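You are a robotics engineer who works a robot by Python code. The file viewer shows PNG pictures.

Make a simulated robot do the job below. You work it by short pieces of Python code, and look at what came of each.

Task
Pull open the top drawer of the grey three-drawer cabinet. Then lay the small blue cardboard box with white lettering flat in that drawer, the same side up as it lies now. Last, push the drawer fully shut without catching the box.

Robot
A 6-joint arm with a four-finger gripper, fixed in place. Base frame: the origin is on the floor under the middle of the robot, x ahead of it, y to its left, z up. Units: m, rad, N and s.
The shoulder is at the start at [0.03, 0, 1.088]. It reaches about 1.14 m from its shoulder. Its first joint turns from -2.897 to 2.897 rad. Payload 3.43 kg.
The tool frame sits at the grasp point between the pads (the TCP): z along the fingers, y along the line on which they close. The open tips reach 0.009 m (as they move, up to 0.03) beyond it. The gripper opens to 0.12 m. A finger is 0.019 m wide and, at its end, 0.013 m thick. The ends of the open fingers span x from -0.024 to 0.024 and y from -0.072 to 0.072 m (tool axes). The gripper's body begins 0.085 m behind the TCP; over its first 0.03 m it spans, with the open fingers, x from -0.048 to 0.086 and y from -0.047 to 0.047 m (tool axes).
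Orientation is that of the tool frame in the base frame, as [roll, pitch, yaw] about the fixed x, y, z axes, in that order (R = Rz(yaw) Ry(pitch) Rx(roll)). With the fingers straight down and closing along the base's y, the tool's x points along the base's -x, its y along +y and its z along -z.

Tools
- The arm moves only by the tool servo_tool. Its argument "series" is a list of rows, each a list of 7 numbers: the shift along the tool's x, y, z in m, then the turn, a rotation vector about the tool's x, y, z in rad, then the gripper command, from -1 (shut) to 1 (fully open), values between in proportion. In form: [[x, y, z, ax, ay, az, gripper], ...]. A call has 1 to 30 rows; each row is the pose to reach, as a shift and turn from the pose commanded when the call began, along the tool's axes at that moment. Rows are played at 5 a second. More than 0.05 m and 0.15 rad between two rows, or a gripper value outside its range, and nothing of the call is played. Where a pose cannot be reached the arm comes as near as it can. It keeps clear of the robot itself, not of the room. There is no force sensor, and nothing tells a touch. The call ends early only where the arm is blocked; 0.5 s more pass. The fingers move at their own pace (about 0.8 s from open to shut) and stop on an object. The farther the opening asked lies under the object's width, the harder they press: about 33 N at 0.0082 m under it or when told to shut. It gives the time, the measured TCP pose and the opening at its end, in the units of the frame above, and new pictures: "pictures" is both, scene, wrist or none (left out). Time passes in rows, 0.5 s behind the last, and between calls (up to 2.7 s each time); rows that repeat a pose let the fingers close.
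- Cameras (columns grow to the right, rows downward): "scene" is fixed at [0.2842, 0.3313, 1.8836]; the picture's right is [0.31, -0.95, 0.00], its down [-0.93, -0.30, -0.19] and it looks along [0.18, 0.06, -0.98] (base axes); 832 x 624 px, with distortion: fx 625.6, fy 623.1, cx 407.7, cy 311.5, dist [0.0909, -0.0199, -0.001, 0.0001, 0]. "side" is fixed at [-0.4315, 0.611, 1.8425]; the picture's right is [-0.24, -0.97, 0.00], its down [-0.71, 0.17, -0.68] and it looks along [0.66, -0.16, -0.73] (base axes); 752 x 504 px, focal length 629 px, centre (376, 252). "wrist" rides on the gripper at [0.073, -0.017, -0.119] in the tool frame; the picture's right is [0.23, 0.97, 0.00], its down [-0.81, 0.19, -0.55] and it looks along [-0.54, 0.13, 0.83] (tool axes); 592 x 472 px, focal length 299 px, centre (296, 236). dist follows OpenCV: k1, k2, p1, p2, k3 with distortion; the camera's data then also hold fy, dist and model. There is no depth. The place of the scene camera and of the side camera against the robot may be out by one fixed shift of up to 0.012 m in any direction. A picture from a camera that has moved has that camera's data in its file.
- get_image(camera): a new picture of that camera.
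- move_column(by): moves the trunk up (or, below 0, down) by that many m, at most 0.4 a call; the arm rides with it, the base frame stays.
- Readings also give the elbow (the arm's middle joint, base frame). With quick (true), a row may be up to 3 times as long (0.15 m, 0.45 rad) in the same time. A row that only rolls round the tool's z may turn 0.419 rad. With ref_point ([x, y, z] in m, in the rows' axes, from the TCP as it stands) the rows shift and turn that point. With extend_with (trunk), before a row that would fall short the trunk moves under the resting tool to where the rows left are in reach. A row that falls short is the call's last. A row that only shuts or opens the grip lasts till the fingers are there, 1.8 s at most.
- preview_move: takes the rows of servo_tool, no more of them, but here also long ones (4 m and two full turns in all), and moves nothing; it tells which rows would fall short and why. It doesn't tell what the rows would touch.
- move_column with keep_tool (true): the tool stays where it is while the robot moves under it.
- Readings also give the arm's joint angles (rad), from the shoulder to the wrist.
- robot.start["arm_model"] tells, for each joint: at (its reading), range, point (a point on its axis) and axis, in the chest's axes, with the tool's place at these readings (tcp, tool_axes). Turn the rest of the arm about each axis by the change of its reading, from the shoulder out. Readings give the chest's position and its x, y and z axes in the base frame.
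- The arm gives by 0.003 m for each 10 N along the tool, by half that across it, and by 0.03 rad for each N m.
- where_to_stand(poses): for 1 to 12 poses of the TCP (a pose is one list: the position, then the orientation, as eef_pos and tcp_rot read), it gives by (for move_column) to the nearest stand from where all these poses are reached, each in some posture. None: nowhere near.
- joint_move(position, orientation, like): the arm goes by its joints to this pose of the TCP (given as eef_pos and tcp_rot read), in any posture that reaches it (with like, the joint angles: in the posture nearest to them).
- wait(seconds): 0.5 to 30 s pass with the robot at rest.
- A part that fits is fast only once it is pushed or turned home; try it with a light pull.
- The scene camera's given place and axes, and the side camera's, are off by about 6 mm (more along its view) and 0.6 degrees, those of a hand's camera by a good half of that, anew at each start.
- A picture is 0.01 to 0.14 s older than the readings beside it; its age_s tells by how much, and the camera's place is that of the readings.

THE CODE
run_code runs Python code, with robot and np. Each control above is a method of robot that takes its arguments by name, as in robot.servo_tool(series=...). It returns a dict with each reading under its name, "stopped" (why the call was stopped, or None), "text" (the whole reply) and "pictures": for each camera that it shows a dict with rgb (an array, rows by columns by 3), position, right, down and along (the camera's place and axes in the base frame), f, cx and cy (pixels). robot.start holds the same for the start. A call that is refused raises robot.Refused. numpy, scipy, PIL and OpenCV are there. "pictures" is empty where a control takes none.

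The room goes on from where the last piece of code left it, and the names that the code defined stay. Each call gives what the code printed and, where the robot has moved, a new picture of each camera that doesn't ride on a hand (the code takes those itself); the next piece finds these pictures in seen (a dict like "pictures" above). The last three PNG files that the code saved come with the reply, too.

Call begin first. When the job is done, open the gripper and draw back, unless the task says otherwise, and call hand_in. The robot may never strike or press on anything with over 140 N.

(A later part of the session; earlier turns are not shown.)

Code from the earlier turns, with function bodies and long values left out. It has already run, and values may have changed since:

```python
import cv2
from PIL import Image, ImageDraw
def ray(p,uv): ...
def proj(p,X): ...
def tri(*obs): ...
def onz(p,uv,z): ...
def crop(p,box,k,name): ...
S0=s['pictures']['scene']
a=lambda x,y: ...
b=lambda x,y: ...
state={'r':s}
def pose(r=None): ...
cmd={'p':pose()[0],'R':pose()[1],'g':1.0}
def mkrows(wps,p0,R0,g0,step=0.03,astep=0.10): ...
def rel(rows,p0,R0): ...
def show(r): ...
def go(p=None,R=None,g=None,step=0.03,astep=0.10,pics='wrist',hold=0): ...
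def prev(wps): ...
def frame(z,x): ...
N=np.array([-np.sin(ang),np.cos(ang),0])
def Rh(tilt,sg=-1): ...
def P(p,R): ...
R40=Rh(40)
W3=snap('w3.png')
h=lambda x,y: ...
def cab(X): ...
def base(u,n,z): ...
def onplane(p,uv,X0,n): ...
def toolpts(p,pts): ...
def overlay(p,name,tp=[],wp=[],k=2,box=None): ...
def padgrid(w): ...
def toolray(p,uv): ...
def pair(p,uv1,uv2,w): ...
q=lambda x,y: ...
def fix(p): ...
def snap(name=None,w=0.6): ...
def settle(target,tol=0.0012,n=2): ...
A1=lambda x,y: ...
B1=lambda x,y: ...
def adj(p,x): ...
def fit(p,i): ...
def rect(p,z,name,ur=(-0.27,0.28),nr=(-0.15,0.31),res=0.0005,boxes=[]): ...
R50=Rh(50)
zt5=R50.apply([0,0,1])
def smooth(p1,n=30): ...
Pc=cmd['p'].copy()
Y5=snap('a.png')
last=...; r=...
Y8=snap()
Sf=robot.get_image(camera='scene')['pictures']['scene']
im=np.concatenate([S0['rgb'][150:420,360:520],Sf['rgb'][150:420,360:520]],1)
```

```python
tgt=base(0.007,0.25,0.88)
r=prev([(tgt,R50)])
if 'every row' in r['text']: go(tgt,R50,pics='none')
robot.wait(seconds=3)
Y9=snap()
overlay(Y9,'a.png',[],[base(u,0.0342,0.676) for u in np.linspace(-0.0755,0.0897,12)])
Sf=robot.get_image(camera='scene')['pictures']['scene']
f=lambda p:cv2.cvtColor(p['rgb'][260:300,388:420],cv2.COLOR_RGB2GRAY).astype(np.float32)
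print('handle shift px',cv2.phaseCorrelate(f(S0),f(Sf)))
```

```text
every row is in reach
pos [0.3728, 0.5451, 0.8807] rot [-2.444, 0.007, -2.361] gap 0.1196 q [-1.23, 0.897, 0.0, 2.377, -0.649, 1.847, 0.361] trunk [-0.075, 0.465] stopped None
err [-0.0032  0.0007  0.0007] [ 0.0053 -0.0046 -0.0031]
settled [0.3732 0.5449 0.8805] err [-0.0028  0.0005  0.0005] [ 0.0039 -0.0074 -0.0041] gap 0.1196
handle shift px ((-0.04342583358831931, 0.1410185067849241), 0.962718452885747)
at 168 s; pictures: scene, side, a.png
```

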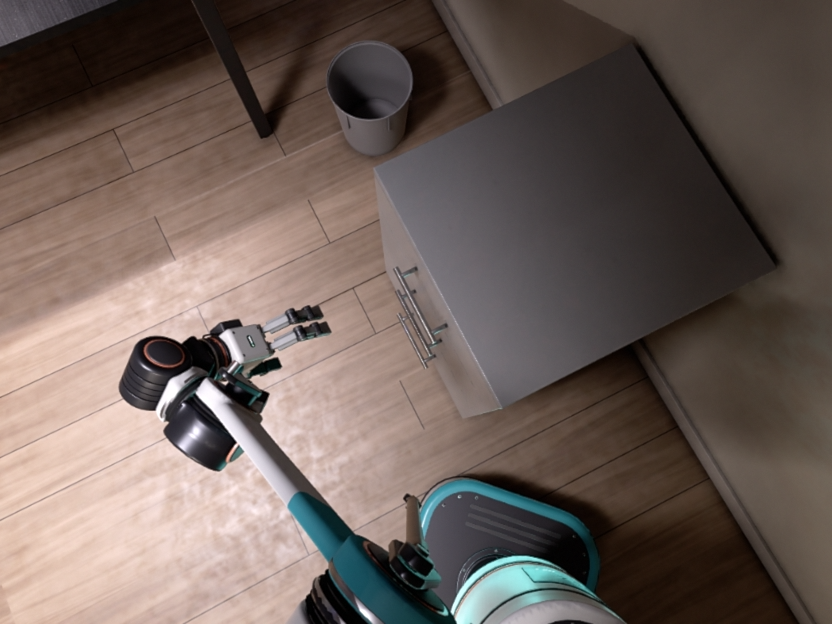

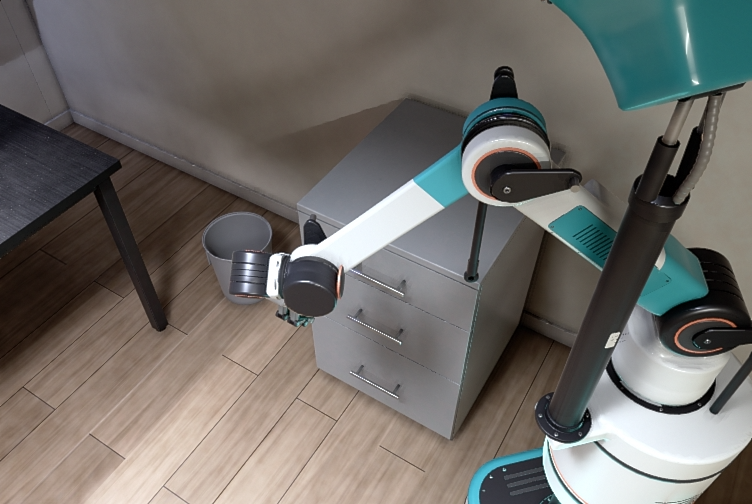

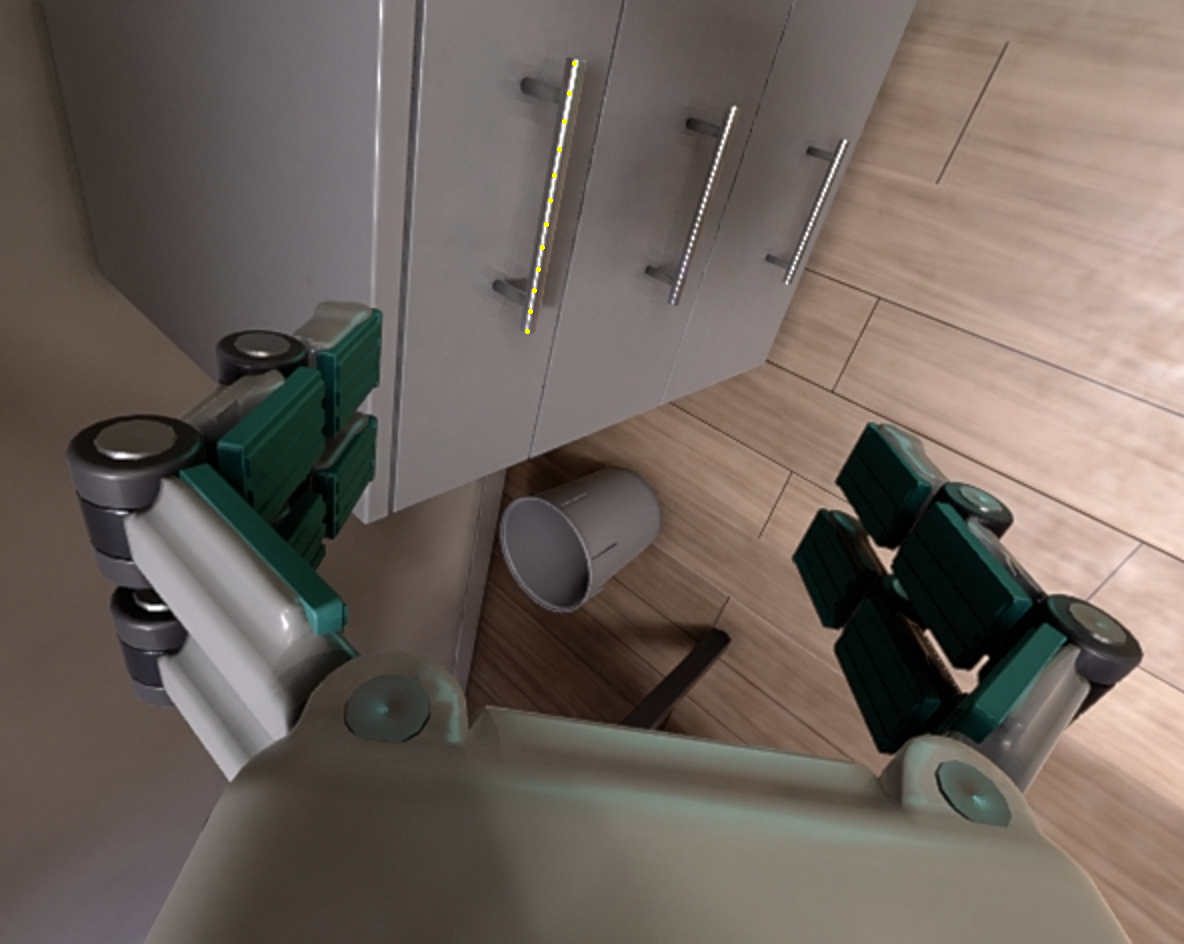

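Request:
hand_in()

```text
Handed in.
```

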